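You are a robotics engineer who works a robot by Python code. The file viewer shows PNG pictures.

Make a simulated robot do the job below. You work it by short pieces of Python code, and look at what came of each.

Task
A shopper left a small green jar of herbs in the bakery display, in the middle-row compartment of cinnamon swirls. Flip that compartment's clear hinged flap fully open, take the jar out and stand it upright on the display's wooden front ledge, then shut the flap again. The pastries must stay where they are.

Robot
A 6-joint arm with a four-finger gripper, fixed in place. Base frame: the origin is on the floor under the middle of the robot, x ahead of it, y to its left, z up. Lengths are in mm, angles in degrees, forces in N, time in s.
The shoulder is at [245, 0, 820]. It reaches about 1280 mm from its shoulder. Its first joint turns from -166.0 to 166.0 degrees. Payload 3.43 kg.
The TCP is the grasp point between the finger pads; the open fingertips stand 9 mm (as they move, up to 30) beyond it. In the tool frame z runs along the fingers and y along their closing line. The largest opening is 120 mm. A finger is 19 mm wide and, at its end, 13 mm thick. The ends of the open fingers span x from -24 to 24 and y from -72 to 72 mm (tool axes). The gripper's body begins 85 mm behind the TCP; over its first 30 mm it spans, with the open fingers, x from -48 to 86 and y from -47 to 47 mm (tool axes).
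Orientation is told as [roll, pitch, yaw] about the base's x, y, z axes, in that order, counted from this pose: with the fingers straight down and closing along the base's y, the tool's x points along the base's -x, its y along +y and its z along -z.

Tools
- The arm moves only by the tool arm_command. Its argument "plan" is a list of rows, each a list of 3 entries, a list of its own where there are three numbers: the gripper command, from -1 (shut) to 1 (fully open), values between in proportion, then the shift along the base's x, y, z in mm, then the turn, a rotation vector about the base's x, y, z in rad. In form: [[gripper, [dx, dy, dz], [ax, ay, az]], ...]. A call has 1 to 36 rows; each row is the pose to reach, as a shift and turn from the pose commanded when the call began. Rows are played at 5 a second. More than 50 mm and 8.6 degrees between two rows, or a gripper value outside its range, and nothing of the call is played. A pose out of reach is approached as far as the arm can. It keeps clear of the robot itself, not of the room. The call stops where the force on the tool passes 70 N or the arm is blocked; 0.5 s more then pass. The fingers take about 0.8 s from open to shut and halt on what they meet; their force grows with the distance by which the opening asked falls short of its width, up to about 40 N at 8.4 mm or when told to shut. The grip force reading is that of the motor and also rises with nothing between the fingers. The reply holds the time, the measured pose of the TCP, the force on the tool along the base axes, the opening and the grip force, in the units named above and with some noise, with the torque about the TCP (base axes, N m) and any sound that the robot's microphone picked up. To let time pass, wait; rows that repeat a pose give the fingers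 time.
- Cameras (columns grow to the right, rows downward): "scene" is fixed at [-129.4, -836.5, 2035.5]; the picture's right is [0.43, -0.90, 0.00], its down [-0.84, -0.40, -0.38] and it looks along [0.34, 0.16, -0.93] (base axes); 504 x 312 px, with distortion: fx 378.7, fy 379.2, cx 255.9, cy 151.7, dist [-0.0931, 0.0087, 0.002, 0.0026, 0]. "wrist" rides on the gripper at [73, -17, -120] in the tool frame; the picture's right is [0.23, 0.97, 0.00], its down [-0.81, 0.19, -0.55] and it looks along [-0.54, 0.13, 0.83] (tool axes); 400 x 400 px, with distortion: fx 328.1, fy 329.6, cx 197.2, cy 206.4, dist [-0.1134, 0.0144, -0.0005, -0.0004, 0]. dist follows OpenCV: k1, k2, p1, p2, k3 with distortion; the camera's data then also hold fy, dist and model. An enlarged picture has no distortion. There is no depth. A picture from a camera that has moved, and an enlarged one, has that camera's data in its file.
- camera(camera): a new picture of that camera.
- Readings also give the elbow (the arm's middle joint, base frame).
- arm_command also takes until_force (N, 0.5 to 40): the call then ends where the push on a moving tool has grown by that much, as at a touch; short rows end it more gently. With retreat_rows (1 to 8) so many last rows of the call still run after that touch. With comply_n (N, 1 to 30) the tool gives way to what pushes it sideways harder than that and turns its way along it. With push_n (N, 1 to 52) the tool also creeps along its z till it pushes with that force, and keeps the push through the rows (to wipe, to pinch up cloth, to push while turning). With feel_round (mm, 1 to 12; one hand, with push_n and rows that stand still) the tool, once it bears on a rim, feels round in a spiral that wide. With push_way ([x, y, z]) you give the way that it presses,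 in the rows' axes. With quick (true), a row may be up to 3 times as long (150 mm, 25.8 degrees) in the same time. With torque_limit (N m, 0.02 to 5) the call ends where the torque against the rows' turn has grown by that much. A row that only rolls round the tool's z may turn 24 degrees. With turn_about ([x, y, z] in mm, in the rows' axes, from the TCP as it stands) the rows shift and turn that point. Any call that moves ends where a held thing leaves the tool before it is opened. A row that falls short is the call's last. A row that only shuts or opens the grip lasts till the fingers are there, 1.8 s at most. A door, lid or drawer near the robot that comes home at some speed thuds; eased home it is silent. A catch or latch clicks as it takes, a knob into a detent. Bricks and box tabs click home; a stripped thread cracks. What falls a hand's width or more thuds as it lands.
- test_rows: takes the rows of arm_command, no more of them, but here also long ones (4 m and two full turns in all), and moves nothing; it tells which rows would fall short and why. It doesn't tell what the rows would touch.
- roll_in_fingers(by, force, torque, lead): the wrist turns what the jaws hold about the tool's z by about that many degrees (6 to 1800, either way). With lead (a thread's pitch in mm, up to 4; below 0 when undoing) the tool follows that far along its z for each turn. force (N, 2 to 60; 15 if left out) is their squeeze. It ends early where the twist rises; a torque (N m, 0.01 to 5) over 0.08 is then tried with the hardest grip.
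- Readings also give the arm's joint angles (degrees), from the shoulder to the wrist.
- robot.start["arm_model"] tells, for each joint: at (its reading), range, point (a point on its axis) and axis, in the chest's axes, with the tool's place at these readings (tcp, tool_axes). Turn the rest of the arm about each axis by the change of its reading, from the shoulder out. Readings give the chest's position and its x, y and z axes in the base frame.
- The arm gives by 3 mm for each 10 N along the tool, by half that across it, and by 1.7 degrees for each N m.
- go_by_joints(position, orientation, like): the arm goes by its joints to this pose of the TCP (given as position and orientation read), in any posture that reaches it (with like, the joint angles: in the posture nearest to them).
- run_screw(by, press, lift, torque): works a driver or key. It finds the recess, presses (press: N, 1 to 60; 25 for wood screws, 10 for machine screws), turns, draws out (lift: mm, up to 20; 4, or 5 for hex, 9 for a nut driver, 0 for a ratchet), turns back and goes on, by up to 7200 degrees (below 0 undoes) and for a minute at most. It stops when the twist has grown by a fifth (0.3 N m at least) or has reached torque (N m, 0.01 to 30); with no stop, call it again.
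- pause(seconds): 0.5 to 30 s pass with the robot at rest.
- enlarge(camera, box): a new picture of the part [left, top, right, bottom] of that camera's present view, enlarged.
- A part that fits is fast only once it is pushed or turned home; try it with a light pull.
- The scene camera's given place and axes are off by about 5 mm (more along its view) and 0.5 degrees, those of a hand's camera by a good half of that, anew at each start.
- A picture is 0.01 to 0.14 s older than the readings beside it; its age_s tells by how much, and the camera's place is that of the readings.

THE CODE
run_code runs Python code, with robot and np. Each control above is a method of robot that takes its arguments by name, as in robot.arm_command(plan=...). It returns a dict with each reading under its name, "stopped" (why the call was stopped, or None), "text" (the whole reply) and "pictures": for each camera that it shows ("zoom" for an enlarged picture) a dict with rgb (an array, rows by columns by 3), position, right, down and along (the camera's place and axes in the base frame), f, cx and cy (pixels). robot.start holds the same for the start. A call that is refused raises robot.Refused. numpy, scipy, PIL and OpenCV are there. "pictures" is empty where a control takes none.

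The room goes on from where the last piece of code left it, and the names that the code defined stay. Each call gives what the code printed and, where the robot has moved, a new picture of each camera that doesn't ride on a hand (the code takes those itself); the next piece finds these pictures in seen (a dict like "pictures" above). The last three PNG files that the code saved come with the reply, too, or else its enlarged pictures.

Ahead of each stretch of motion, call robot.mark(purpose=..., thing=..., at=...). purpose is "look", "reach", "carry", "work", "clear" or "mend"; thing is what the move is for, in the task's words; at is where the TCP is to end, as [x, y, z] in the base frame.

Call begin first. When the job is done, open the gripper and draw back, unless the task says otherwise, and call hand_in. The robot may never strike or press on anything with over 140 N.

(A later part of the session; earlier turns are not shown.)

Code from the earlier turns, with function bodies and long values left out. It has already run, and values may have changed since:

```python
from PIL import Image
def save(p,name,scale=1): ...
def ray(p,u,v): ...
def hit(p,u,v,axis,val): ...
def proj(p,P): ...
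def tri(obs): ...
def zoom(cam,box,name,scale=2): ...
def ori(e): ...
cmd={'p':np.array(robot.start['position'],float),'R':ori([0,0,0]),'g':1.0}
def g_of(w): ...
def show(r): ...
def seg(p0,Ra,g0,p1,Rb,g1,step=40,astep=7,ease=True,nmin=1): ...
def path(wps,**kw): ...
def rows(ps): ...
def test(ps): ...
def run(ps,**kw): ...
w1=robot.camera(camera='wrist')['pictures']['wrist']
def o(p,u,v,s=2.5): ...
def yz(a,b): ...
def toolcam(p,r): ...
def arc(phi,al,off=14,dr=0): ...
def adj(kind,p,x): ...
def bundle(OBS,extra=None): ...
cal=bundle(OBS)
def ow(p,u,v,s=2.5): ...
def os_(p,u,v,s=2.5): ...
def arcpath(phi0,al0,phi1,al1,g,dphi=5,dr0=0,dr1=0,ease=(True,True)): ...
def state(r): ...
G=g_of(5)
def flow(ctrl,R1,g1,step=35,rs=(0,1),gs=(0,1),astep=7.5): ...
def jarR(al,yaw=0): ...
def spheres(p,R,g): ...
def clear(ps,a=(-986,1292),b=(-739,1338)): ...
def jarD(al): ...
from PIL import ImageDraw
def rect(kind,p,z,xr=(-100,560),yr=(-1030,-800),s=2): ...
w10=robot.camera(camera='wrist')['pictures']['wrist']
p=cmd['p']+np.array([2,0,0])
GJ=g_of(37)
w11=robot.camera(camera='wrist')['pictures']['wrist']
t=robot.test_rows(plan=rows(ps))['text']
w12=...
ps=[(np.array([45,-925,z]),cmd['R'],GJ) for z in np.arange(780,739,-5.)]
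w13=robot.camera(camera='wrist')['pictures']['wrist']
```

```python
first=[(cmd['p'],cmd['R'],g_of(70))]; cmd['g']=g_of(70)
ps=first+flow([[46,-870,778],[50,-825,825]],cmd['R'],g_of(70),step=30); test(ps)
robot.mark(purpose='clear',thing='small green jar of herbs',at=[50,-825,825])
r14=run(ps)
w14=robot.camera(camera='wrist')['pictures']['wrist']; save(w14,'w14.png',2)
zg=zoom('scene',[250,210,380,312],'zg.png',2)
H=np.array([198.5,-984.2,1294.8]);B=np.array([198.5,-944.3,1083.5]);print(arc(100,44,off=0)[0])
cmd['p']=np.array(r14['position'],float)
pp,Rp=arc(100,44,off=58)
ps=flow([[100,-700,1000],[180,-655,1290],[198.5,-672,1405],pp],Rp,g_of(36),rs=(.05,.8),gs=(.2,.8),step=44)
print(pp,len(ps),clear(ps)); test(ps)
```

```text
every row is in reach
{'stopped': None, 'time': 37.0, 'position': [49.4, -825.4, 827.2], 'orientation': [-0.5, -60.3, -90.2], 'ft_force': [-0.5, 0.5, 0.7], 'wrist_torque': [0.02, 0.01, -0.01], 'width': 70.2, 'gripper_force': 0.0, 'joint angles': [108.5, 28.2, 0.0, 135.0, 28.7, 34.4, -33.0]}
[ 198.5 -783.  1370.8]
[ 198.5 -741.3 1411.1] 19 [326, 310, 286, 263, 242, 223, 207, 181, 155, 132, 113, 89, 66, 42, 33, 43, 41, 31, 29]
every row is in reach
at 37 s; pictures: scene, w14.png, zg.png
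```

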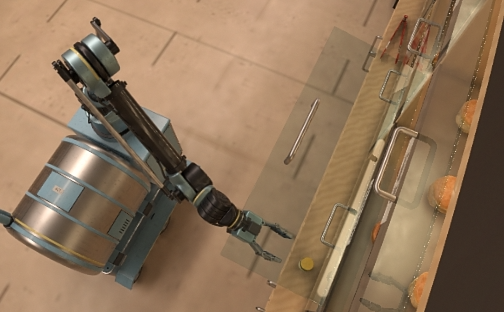

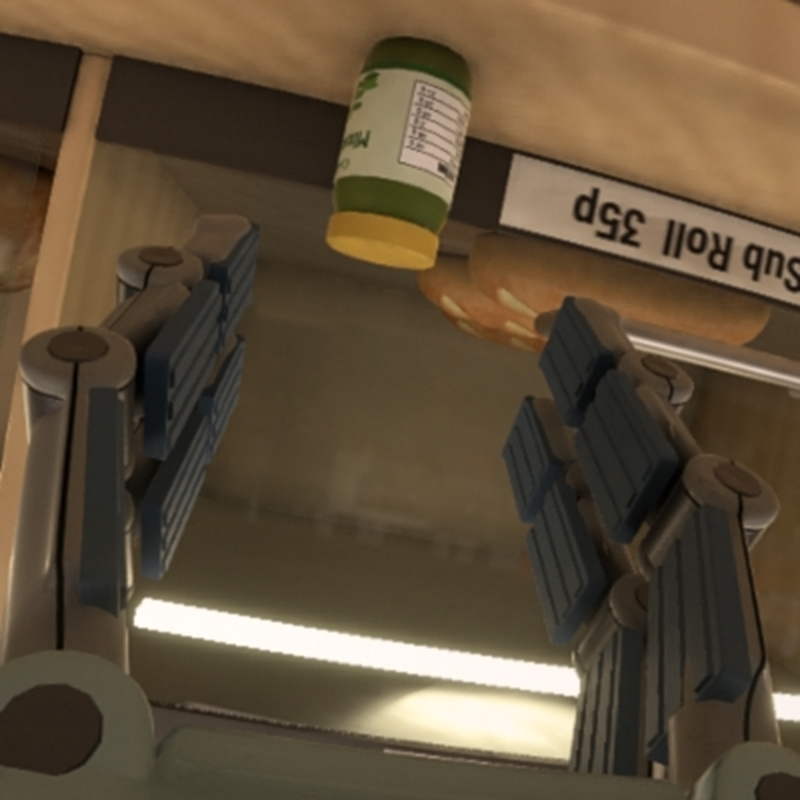

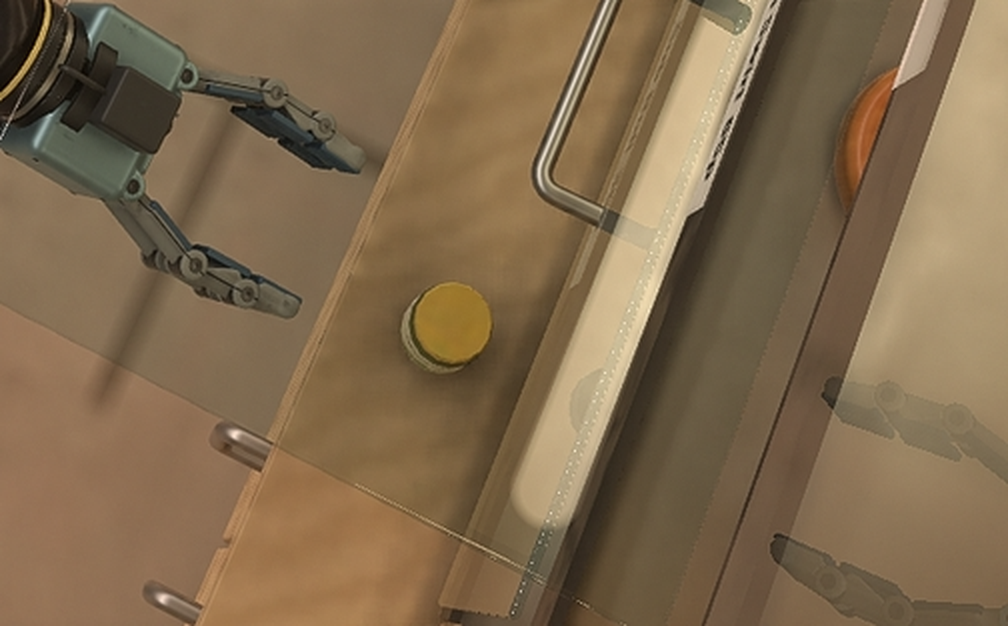

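```python
ps=flow([[100,-700,1000],[180,-650,1290],[198.5,-668,1412],pp],Rp,g_of(36),rs=(.05,.8),gs=(.2,.8),step=40)
print(clear(ps))
robot.mark(purpose='reach',thing='handle of the open flap',at=[float(x) for x in pp])
r15=run(ps)
w15=robot.camera(camera='wrist')['pictures']['wrist']; save(w15,'w15.png',2.5)
ze4=zoom('scene',[265,90,345,170],'ze.png',2)
print((proj(adj('w',w15,cal),[[150,-781,1370],[180,-781,1370]])+.5)*2.5)
```

```text
[327, 311, 288, 266, 246, 228, 212, 190, 166, 143, 124, 104, 81, 58, 41, 40, 51, 43, 32, 29]
{'stopped': None, 'time': 41.8, 'position': [195.9, -740.3, 1409.4], 'orientation': [-46.2, 0.3, 0.0], 'ft_force': [-0.1, -1.2, -0.1], 'wrist_torque': [0.04, 0.0, 0.0], 'width': 36.7, 'gripper_force': 0.1, 'joint angles': [96.9, 14.4, 0.0, 51.2, 7.4, 44.3, -99.7]}
[[540.9 167.4]
 [505.9 305.5]]
at 42 s; pictures: scene, w15.png, ze.png
```

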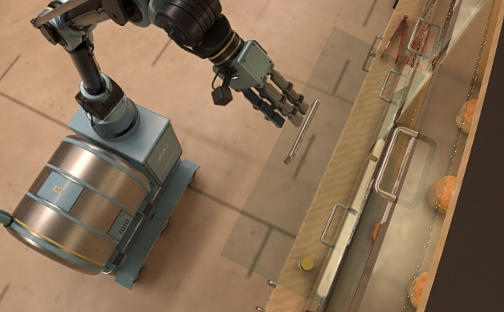

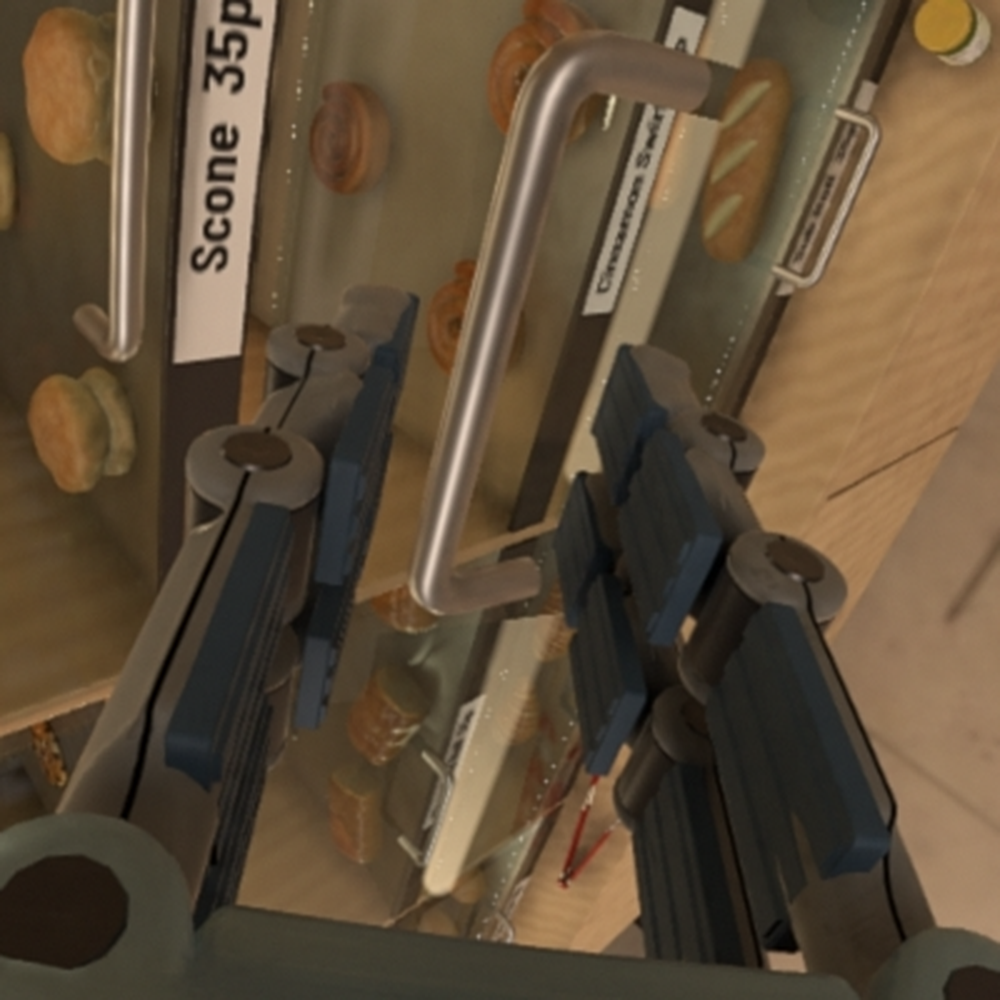

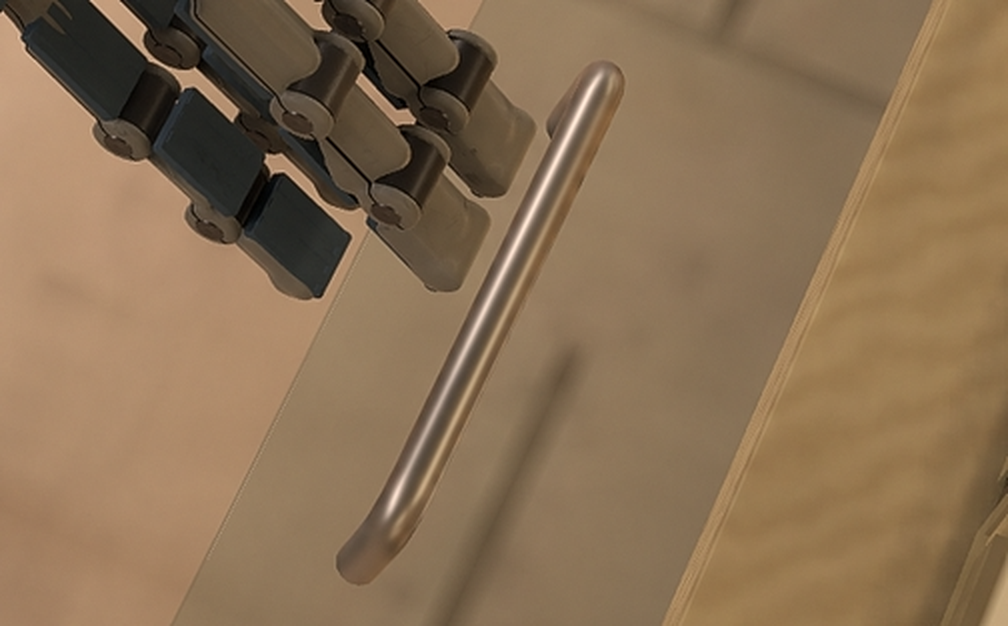

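```python
cmd['p']=(np.array(r15['position'],float)+cmd['p'])/2
OFF=12
p,R=arc(100,44,off=OFF)
ps=flow([p],R,g_of(26),step=20,gs=(0,.5))+[(p,R,G)]
robot.mark(purpose='reach',thing='handle of the open flap',at=[float(x) for x in p])
r16=run(ps); print(p); state(r16)
w16=robot.camera(camera='wrist')['pictures']['wrist']; save(w16,'w16.png',2)
ze4=zoom('scene',[265,90,345,170],'ze.png',2)
```

```text
{'stopped': None, 'time': 43.6, 'position': [198.3, -773.8, 1377.4], 'orientation': [-46.2, 0.0, -0.4], 'ft_force': [-0.4, -0.2, 0.2], 'wrist_torque': [0.04, -0.14, -0.11], 'width': 12.0, 'gripper_force': 29.8, 'joint angles': [96.2, 15.9, 0.0, 55.7, 6.8, 44.1, -98.4]}
[ 198.5 -774.4 1379.1]
phi 99.5 rad 215.0 (215.0) Frad -0.1 Ftan 0.3 [ 198.2 -782.5 1369.1]
at 44 s; pictures: scene, w16.png, ze.png
```

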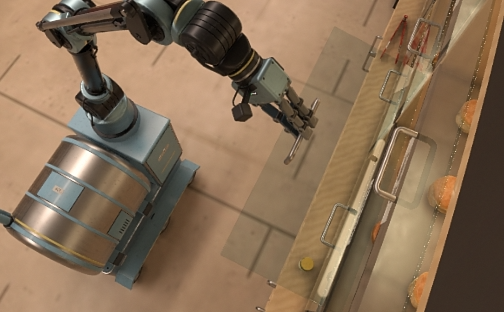

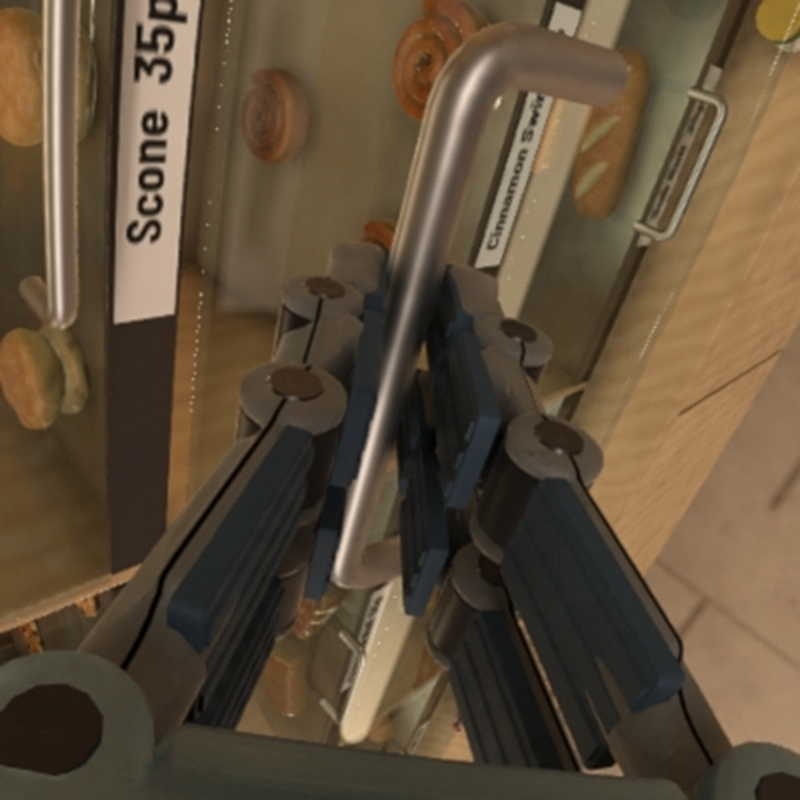

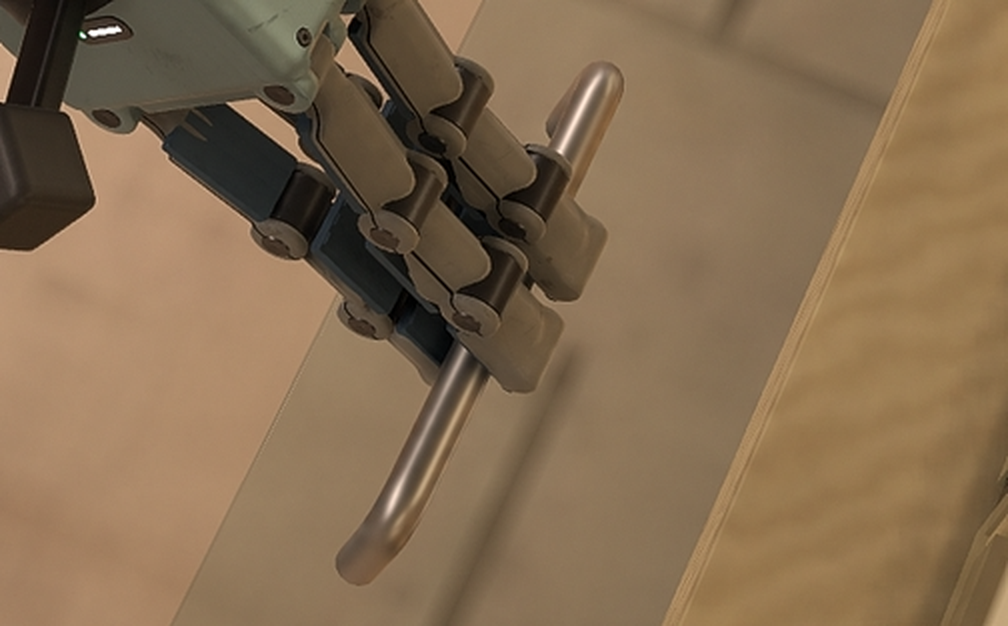

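```python
base=np.zeros(3)
ps=arcpath(100,44,70,42,G,dphi=5,dr1=.5,ease=(True,False))+arcpath(70,42,6,21,G,dphi=5,dr0=.5,dr1=-.5,ease=(False,True)); print(len(ps))
t=robot.test_rows(plan=rows(ps))['text']; print(t)
if t.startswith('every'):
    robot.mark(purpose='work',thing='clear hinged flap: shut it',at=[float(x) for x in ps[-1][0]])
    r17=run(ps); state(r17); print(ps[-1][0]); print(r17['text'])
    w17=robot.camera(camera='wrist')['pictures']['wrist']; save(w17,'w17.png',2)
    zd=zoom('scene',[280,140,420,240],'zd.png',2)
```

```text
22
every row is in reach
{'stopped': None, 'time': 48.4, 'position': [197.9, -910.3, 1091.6], 'orientation': [-69.1, 0.4, -0.5], 'ft_force': [-2.7, 2.9, 0.7], 'wrist_torque': [-0.14, 0.09, 0.05], 'width': 11.7, 'gripper_force': 23.8, 'joint angles': [95.0, 18.5, 0.0, 104.6, 12.1, 21.4, -102.5]}
phi 6.1 rad 216.7 (215.0) Frad 0.2 Ftan 3.0 [ 197.8 -921.5 1087.3]
[ 198.5 -911.4 1093.6]
time: 48.4
position: [197.9, -910.3, 1091.6]
orientation: [-69.1, 0.4, -0.5]
ft_force: [-2.7, 2.9, 0.7]
wrist_torque: [-0.14, 0.09, 0.05]
width: 11.7
gripper_force: 23.8
joint angles: [95.0, 18.5, 0.0, 104.6, 12.1, 21.4, -102.5]
elbow: [230.6, -158.2, 1294.7]
joints allow a turn about the tool's z of: [270.0, -70.0]
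chest position: [255.2, -0.5, 816.5]
chest axes: [[0.9999, 0.0, -0.0131], [0.0, 1.0, -0.0001], [0.0131, 0.0001, 0.9999]]
at 48 s; pictures: scene, w17.png, zd.png
```

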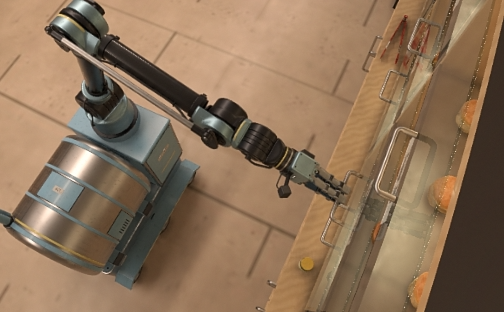

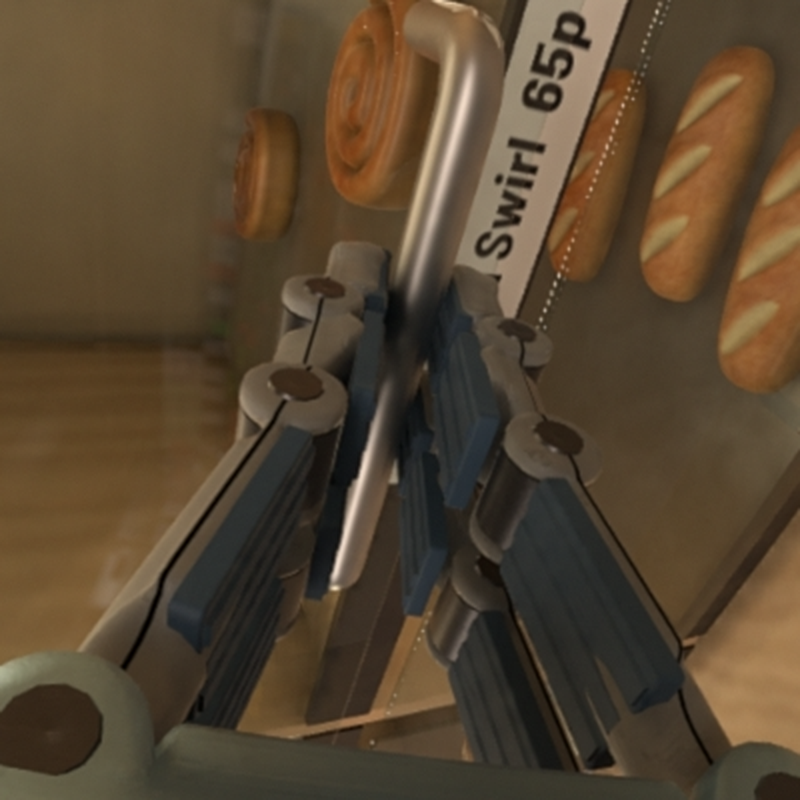

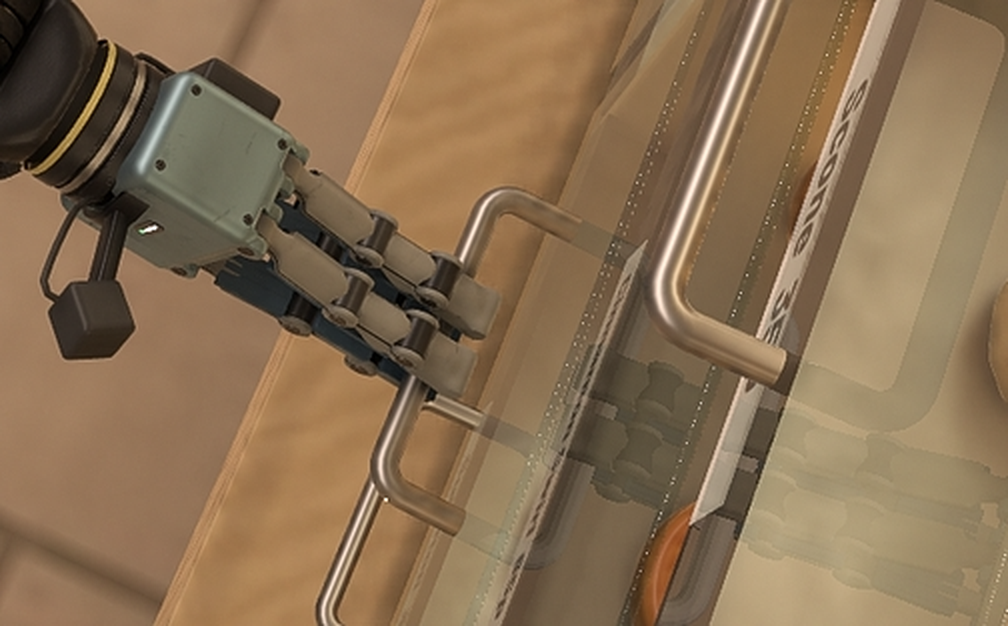

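```python
print(hit(*os_(zd,397,425,2),2,1090))
OFF=6; base=cmd['p']-arc(7.7,21,off=OFF)[0]; print(base)
ps=arcpath(7.7,21,-1.8,21,G,dphi=1,ease=(False,False))
robot.mark(purpose='work',thing='clear hinged flap: ease it home',at=[float(x) for x in arc(0,21,off=OFF)[0]+base])
r18=run(ps,until_force=6); state(r18)
zd2=zoom('scene',[300,190,426,268],'zd.png',2.5)
print(hit(*os_(zd2,465,130),2,1083.5))
```

```text
[ 153.6 -915.9 1090. ]
[ 0.  -0.6  0.7]
time: 50.8
position: [198.7, -938.7, 1085.2]
orientation: [-69.4, 0.4, -0.6]
ft_force: [-2.3, -0.2, 2.7]
wrist_torque: [0.01, -0.02, -0.04]
width: 11.7
gripper_force: 23.4
joint angles: [94.7, 21.8, 0.0, 104.3, 11.0, 21.1, -101.5]
elbow: [229.6, -185.5, 1283.5]
joints allow a turn about the tool's z of: [270.0, -70.0]
chest position: [255.2, -0.6, 816.5]
chest axes: [[0.9999, 0.0, -0.0131], [0.0, 1.0, 0.0], [0.0131, 0.0, 0.9999]]
heard: thud
stopped in row 10: the force on the tool changed by as much as was asked; the commanded pose now lies on the row's line, as far along as the tool got
phi -0.0 rad 215.4 (215.0) Frad -2.7 Ftan 0.3 [ 198.6 -944.3 1083.1]
[ 184.6 -943.4 1083.5]
at 51 s; pictures: scene, zd.png
```

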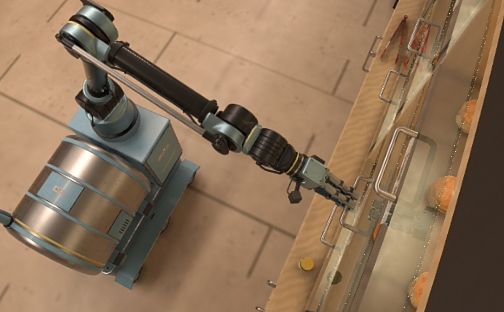

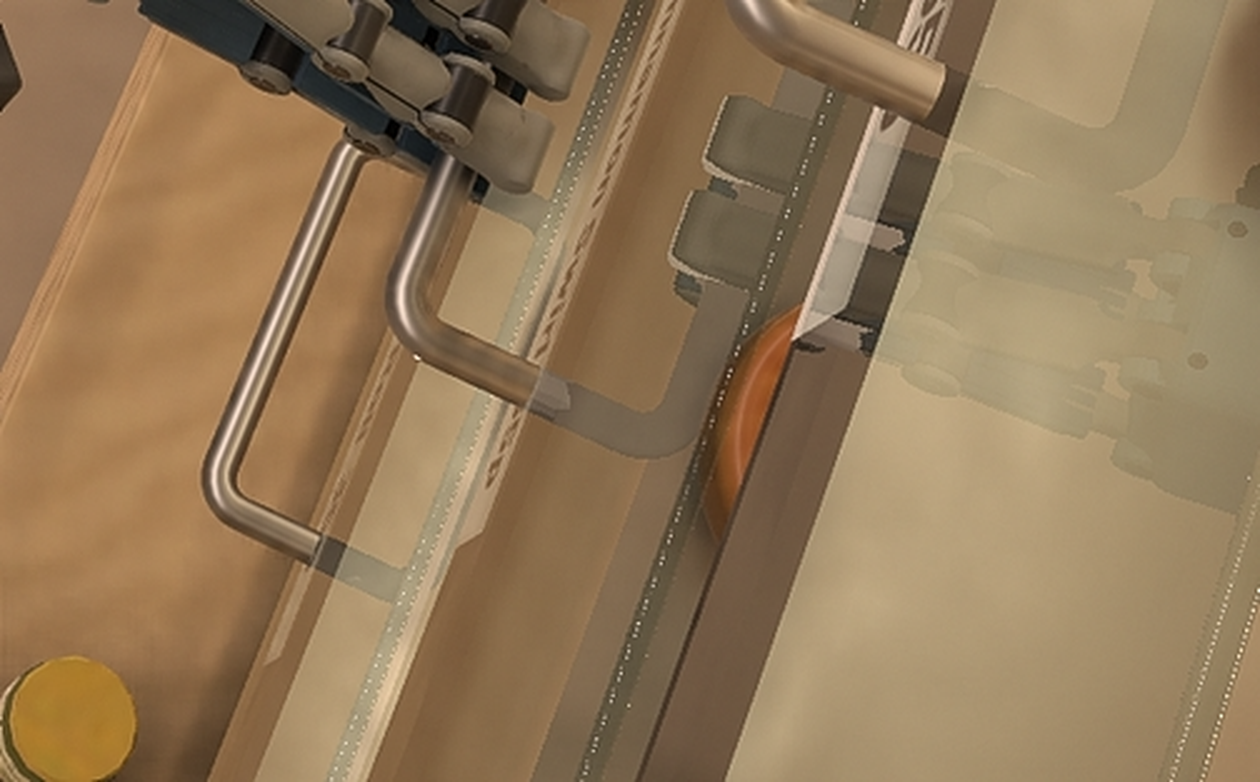

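```python
first=[(cmd['p'],cmd['R'],g_of(36))]; cmd['g']=g_of(36)
ps=first+flow([[198.5,-850,1119],[150,-720,1190]],ori([-70,0,-15]),1.0,step=35,rs=(.3,1),gs=(.25,.9))
t=robot.test_rows(plan=rows(ps))['text']; print(t)
if t.startswith('every'):
    robot.mark(purpose='clear',thing='handle of the shut flap',at=[150,-720,1190])
    r19=run(ps); print(r19['text'])
    w19=robot.camera(camera='wrist')['pictures']['wrist']
    sw=[hit(*ow(w1,u,v),2,1050) for u,v in [(640,163),(543,237),(620,378),(516,433),(582,572)]]
    im=Image.fromarray(w19['rgb'].astype(np.uint8)).resize((1000,1000),Image.LANCZOS); d=ImageDraw.Draw(im)
    for u,v in (proj(adj('w',w19,cal),sw)+.5)*2.5: d.ellipse([u-4,v-4,u+4,v+4],fill='cyan')
    im.save('w19.png')
    zd3=zoom('scene',[300,190,426,268],'zd.png',2.5)
    zg=zoom('scene',[250,210,380,312],'zg.png',2)
```

```text
every row is in reach
{'stopped': None, 'time': 53.7, 'position': [151.7, -720.1, 1189.8], 'orientation': [-69.6, -0.5, -14.7], 'ft_force': [-0.2, -0.1, -0.3], 'wrist_torque': [-0.01, 0.01, -0.02], 'width': 119.6, 'gripper_force': 0.1, 'joint angles': [96.0, -4.3, 0.0, 95.1, -20.9, 22.1, -66.3]}
time: 53.7
position: [151.7, -720.1, 1189.8]
orientation: [-69.6, -0.5, -14.7]
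ft_force: [-0.2, -0.1, -0.3]
wrist_torque: [-0.01, 0.01, -0.02]
width: 119.6
gripper_force: 0.1
joint angles: [96.0, -4.3, 0.0, 95.1, -20.9, 22.1, -66.3]
elbow: [250.1, 37.4, 1318.7]
joints allow a turn about the tool's z of: [230.0, -110.0]
chest position: [255.3, -0.6, 816.5]
chest axes: [[0.9999, 0.0, -0.0132], [0.0, 1.0, 0.0], [0.0132, 0.0, 0.9999]]
at 54 s; pictures: scene, w19.png, zd.png, zg.png
```

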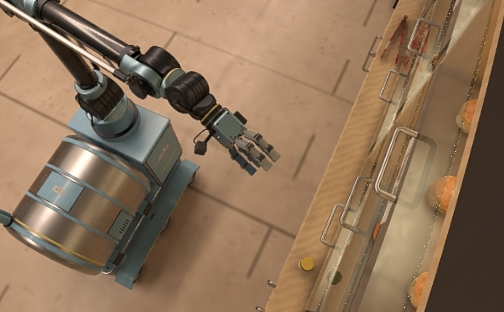

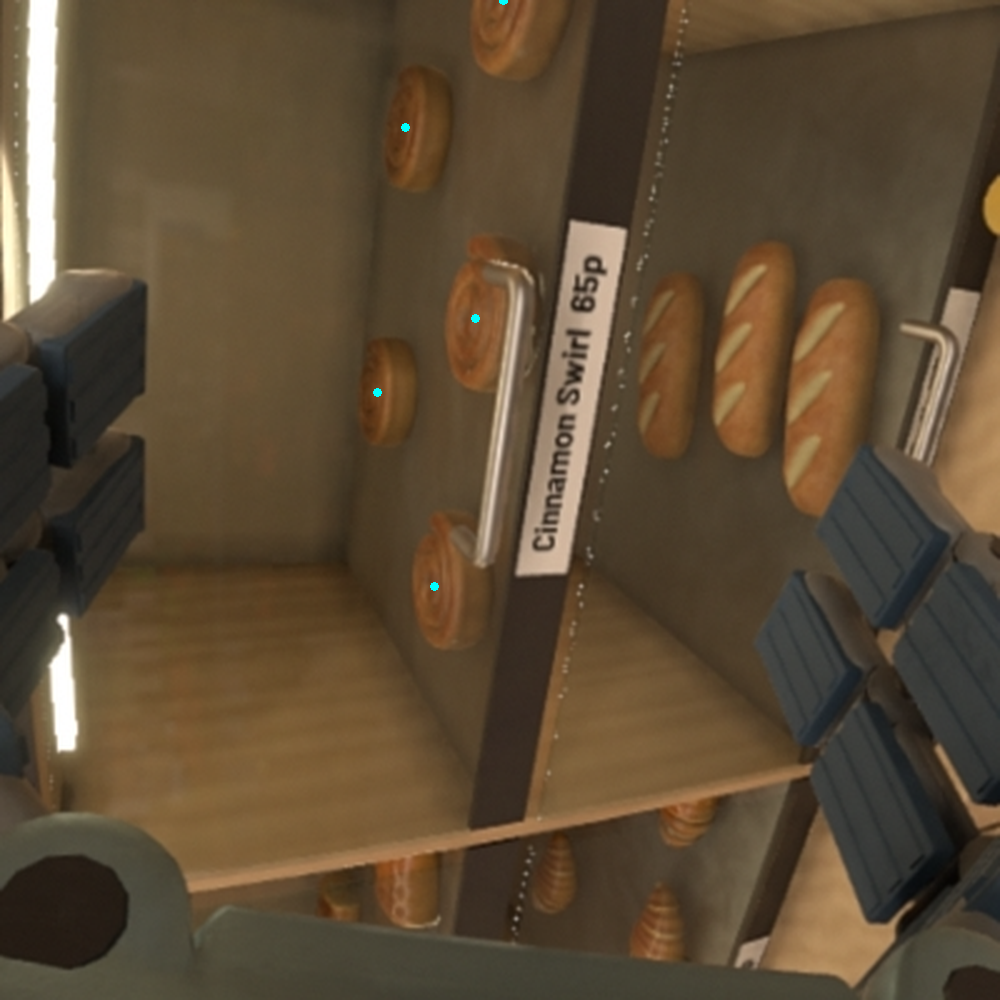

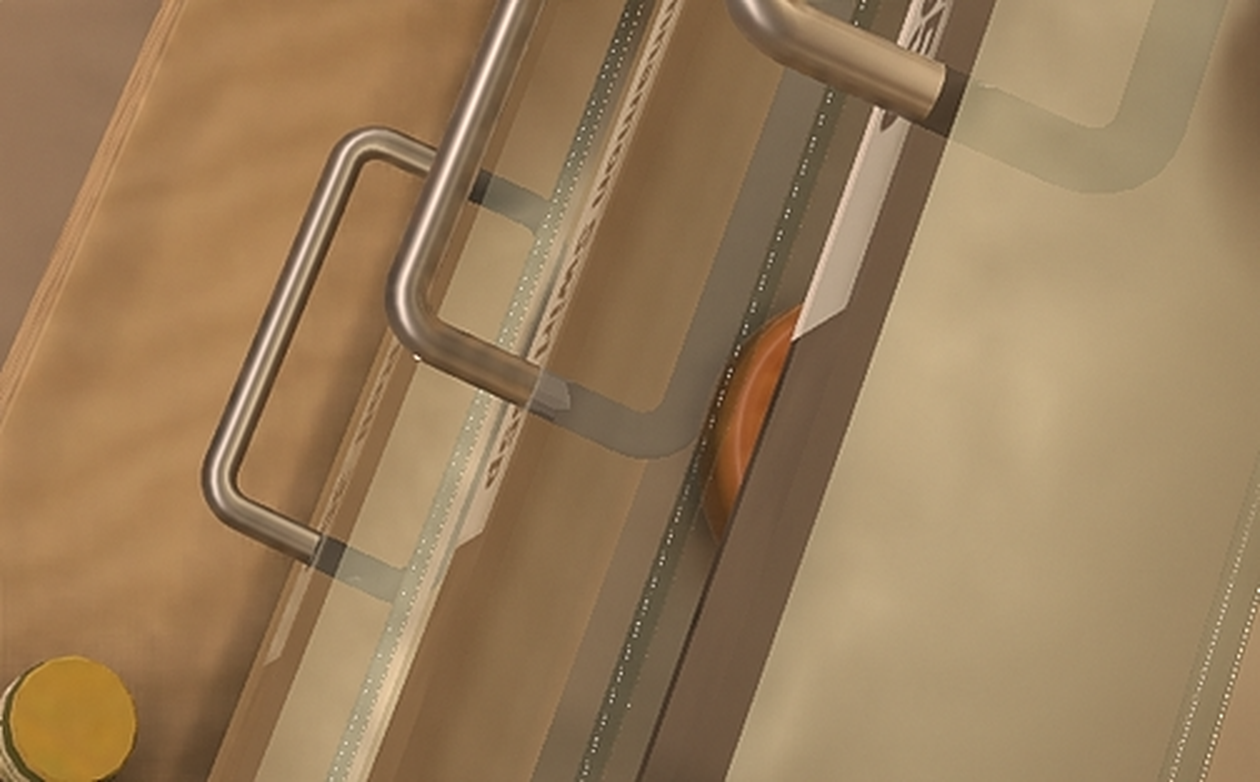

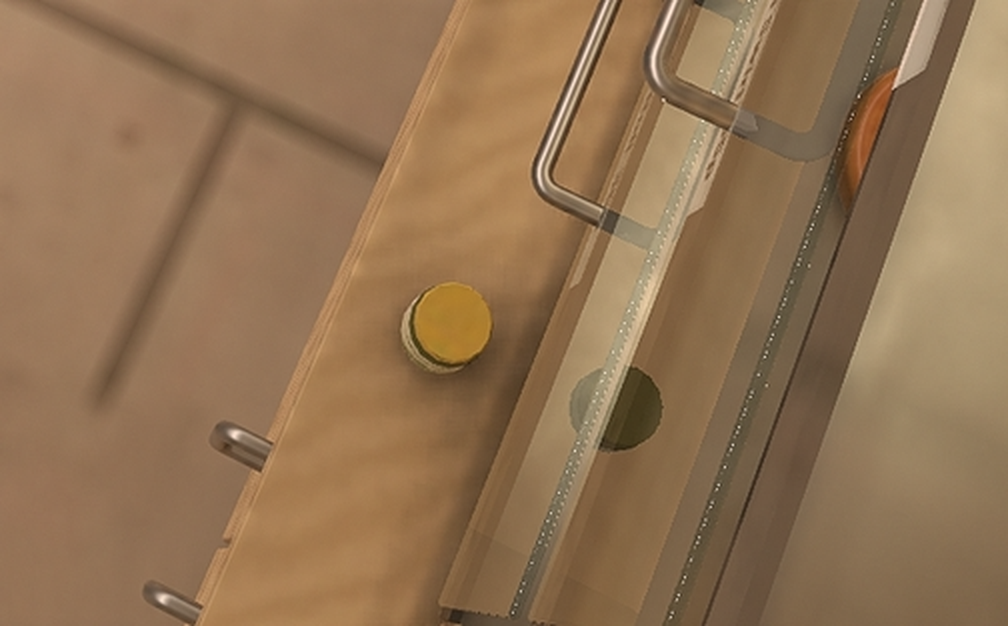

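Request:
hand_in()

```text
Handed in.
```

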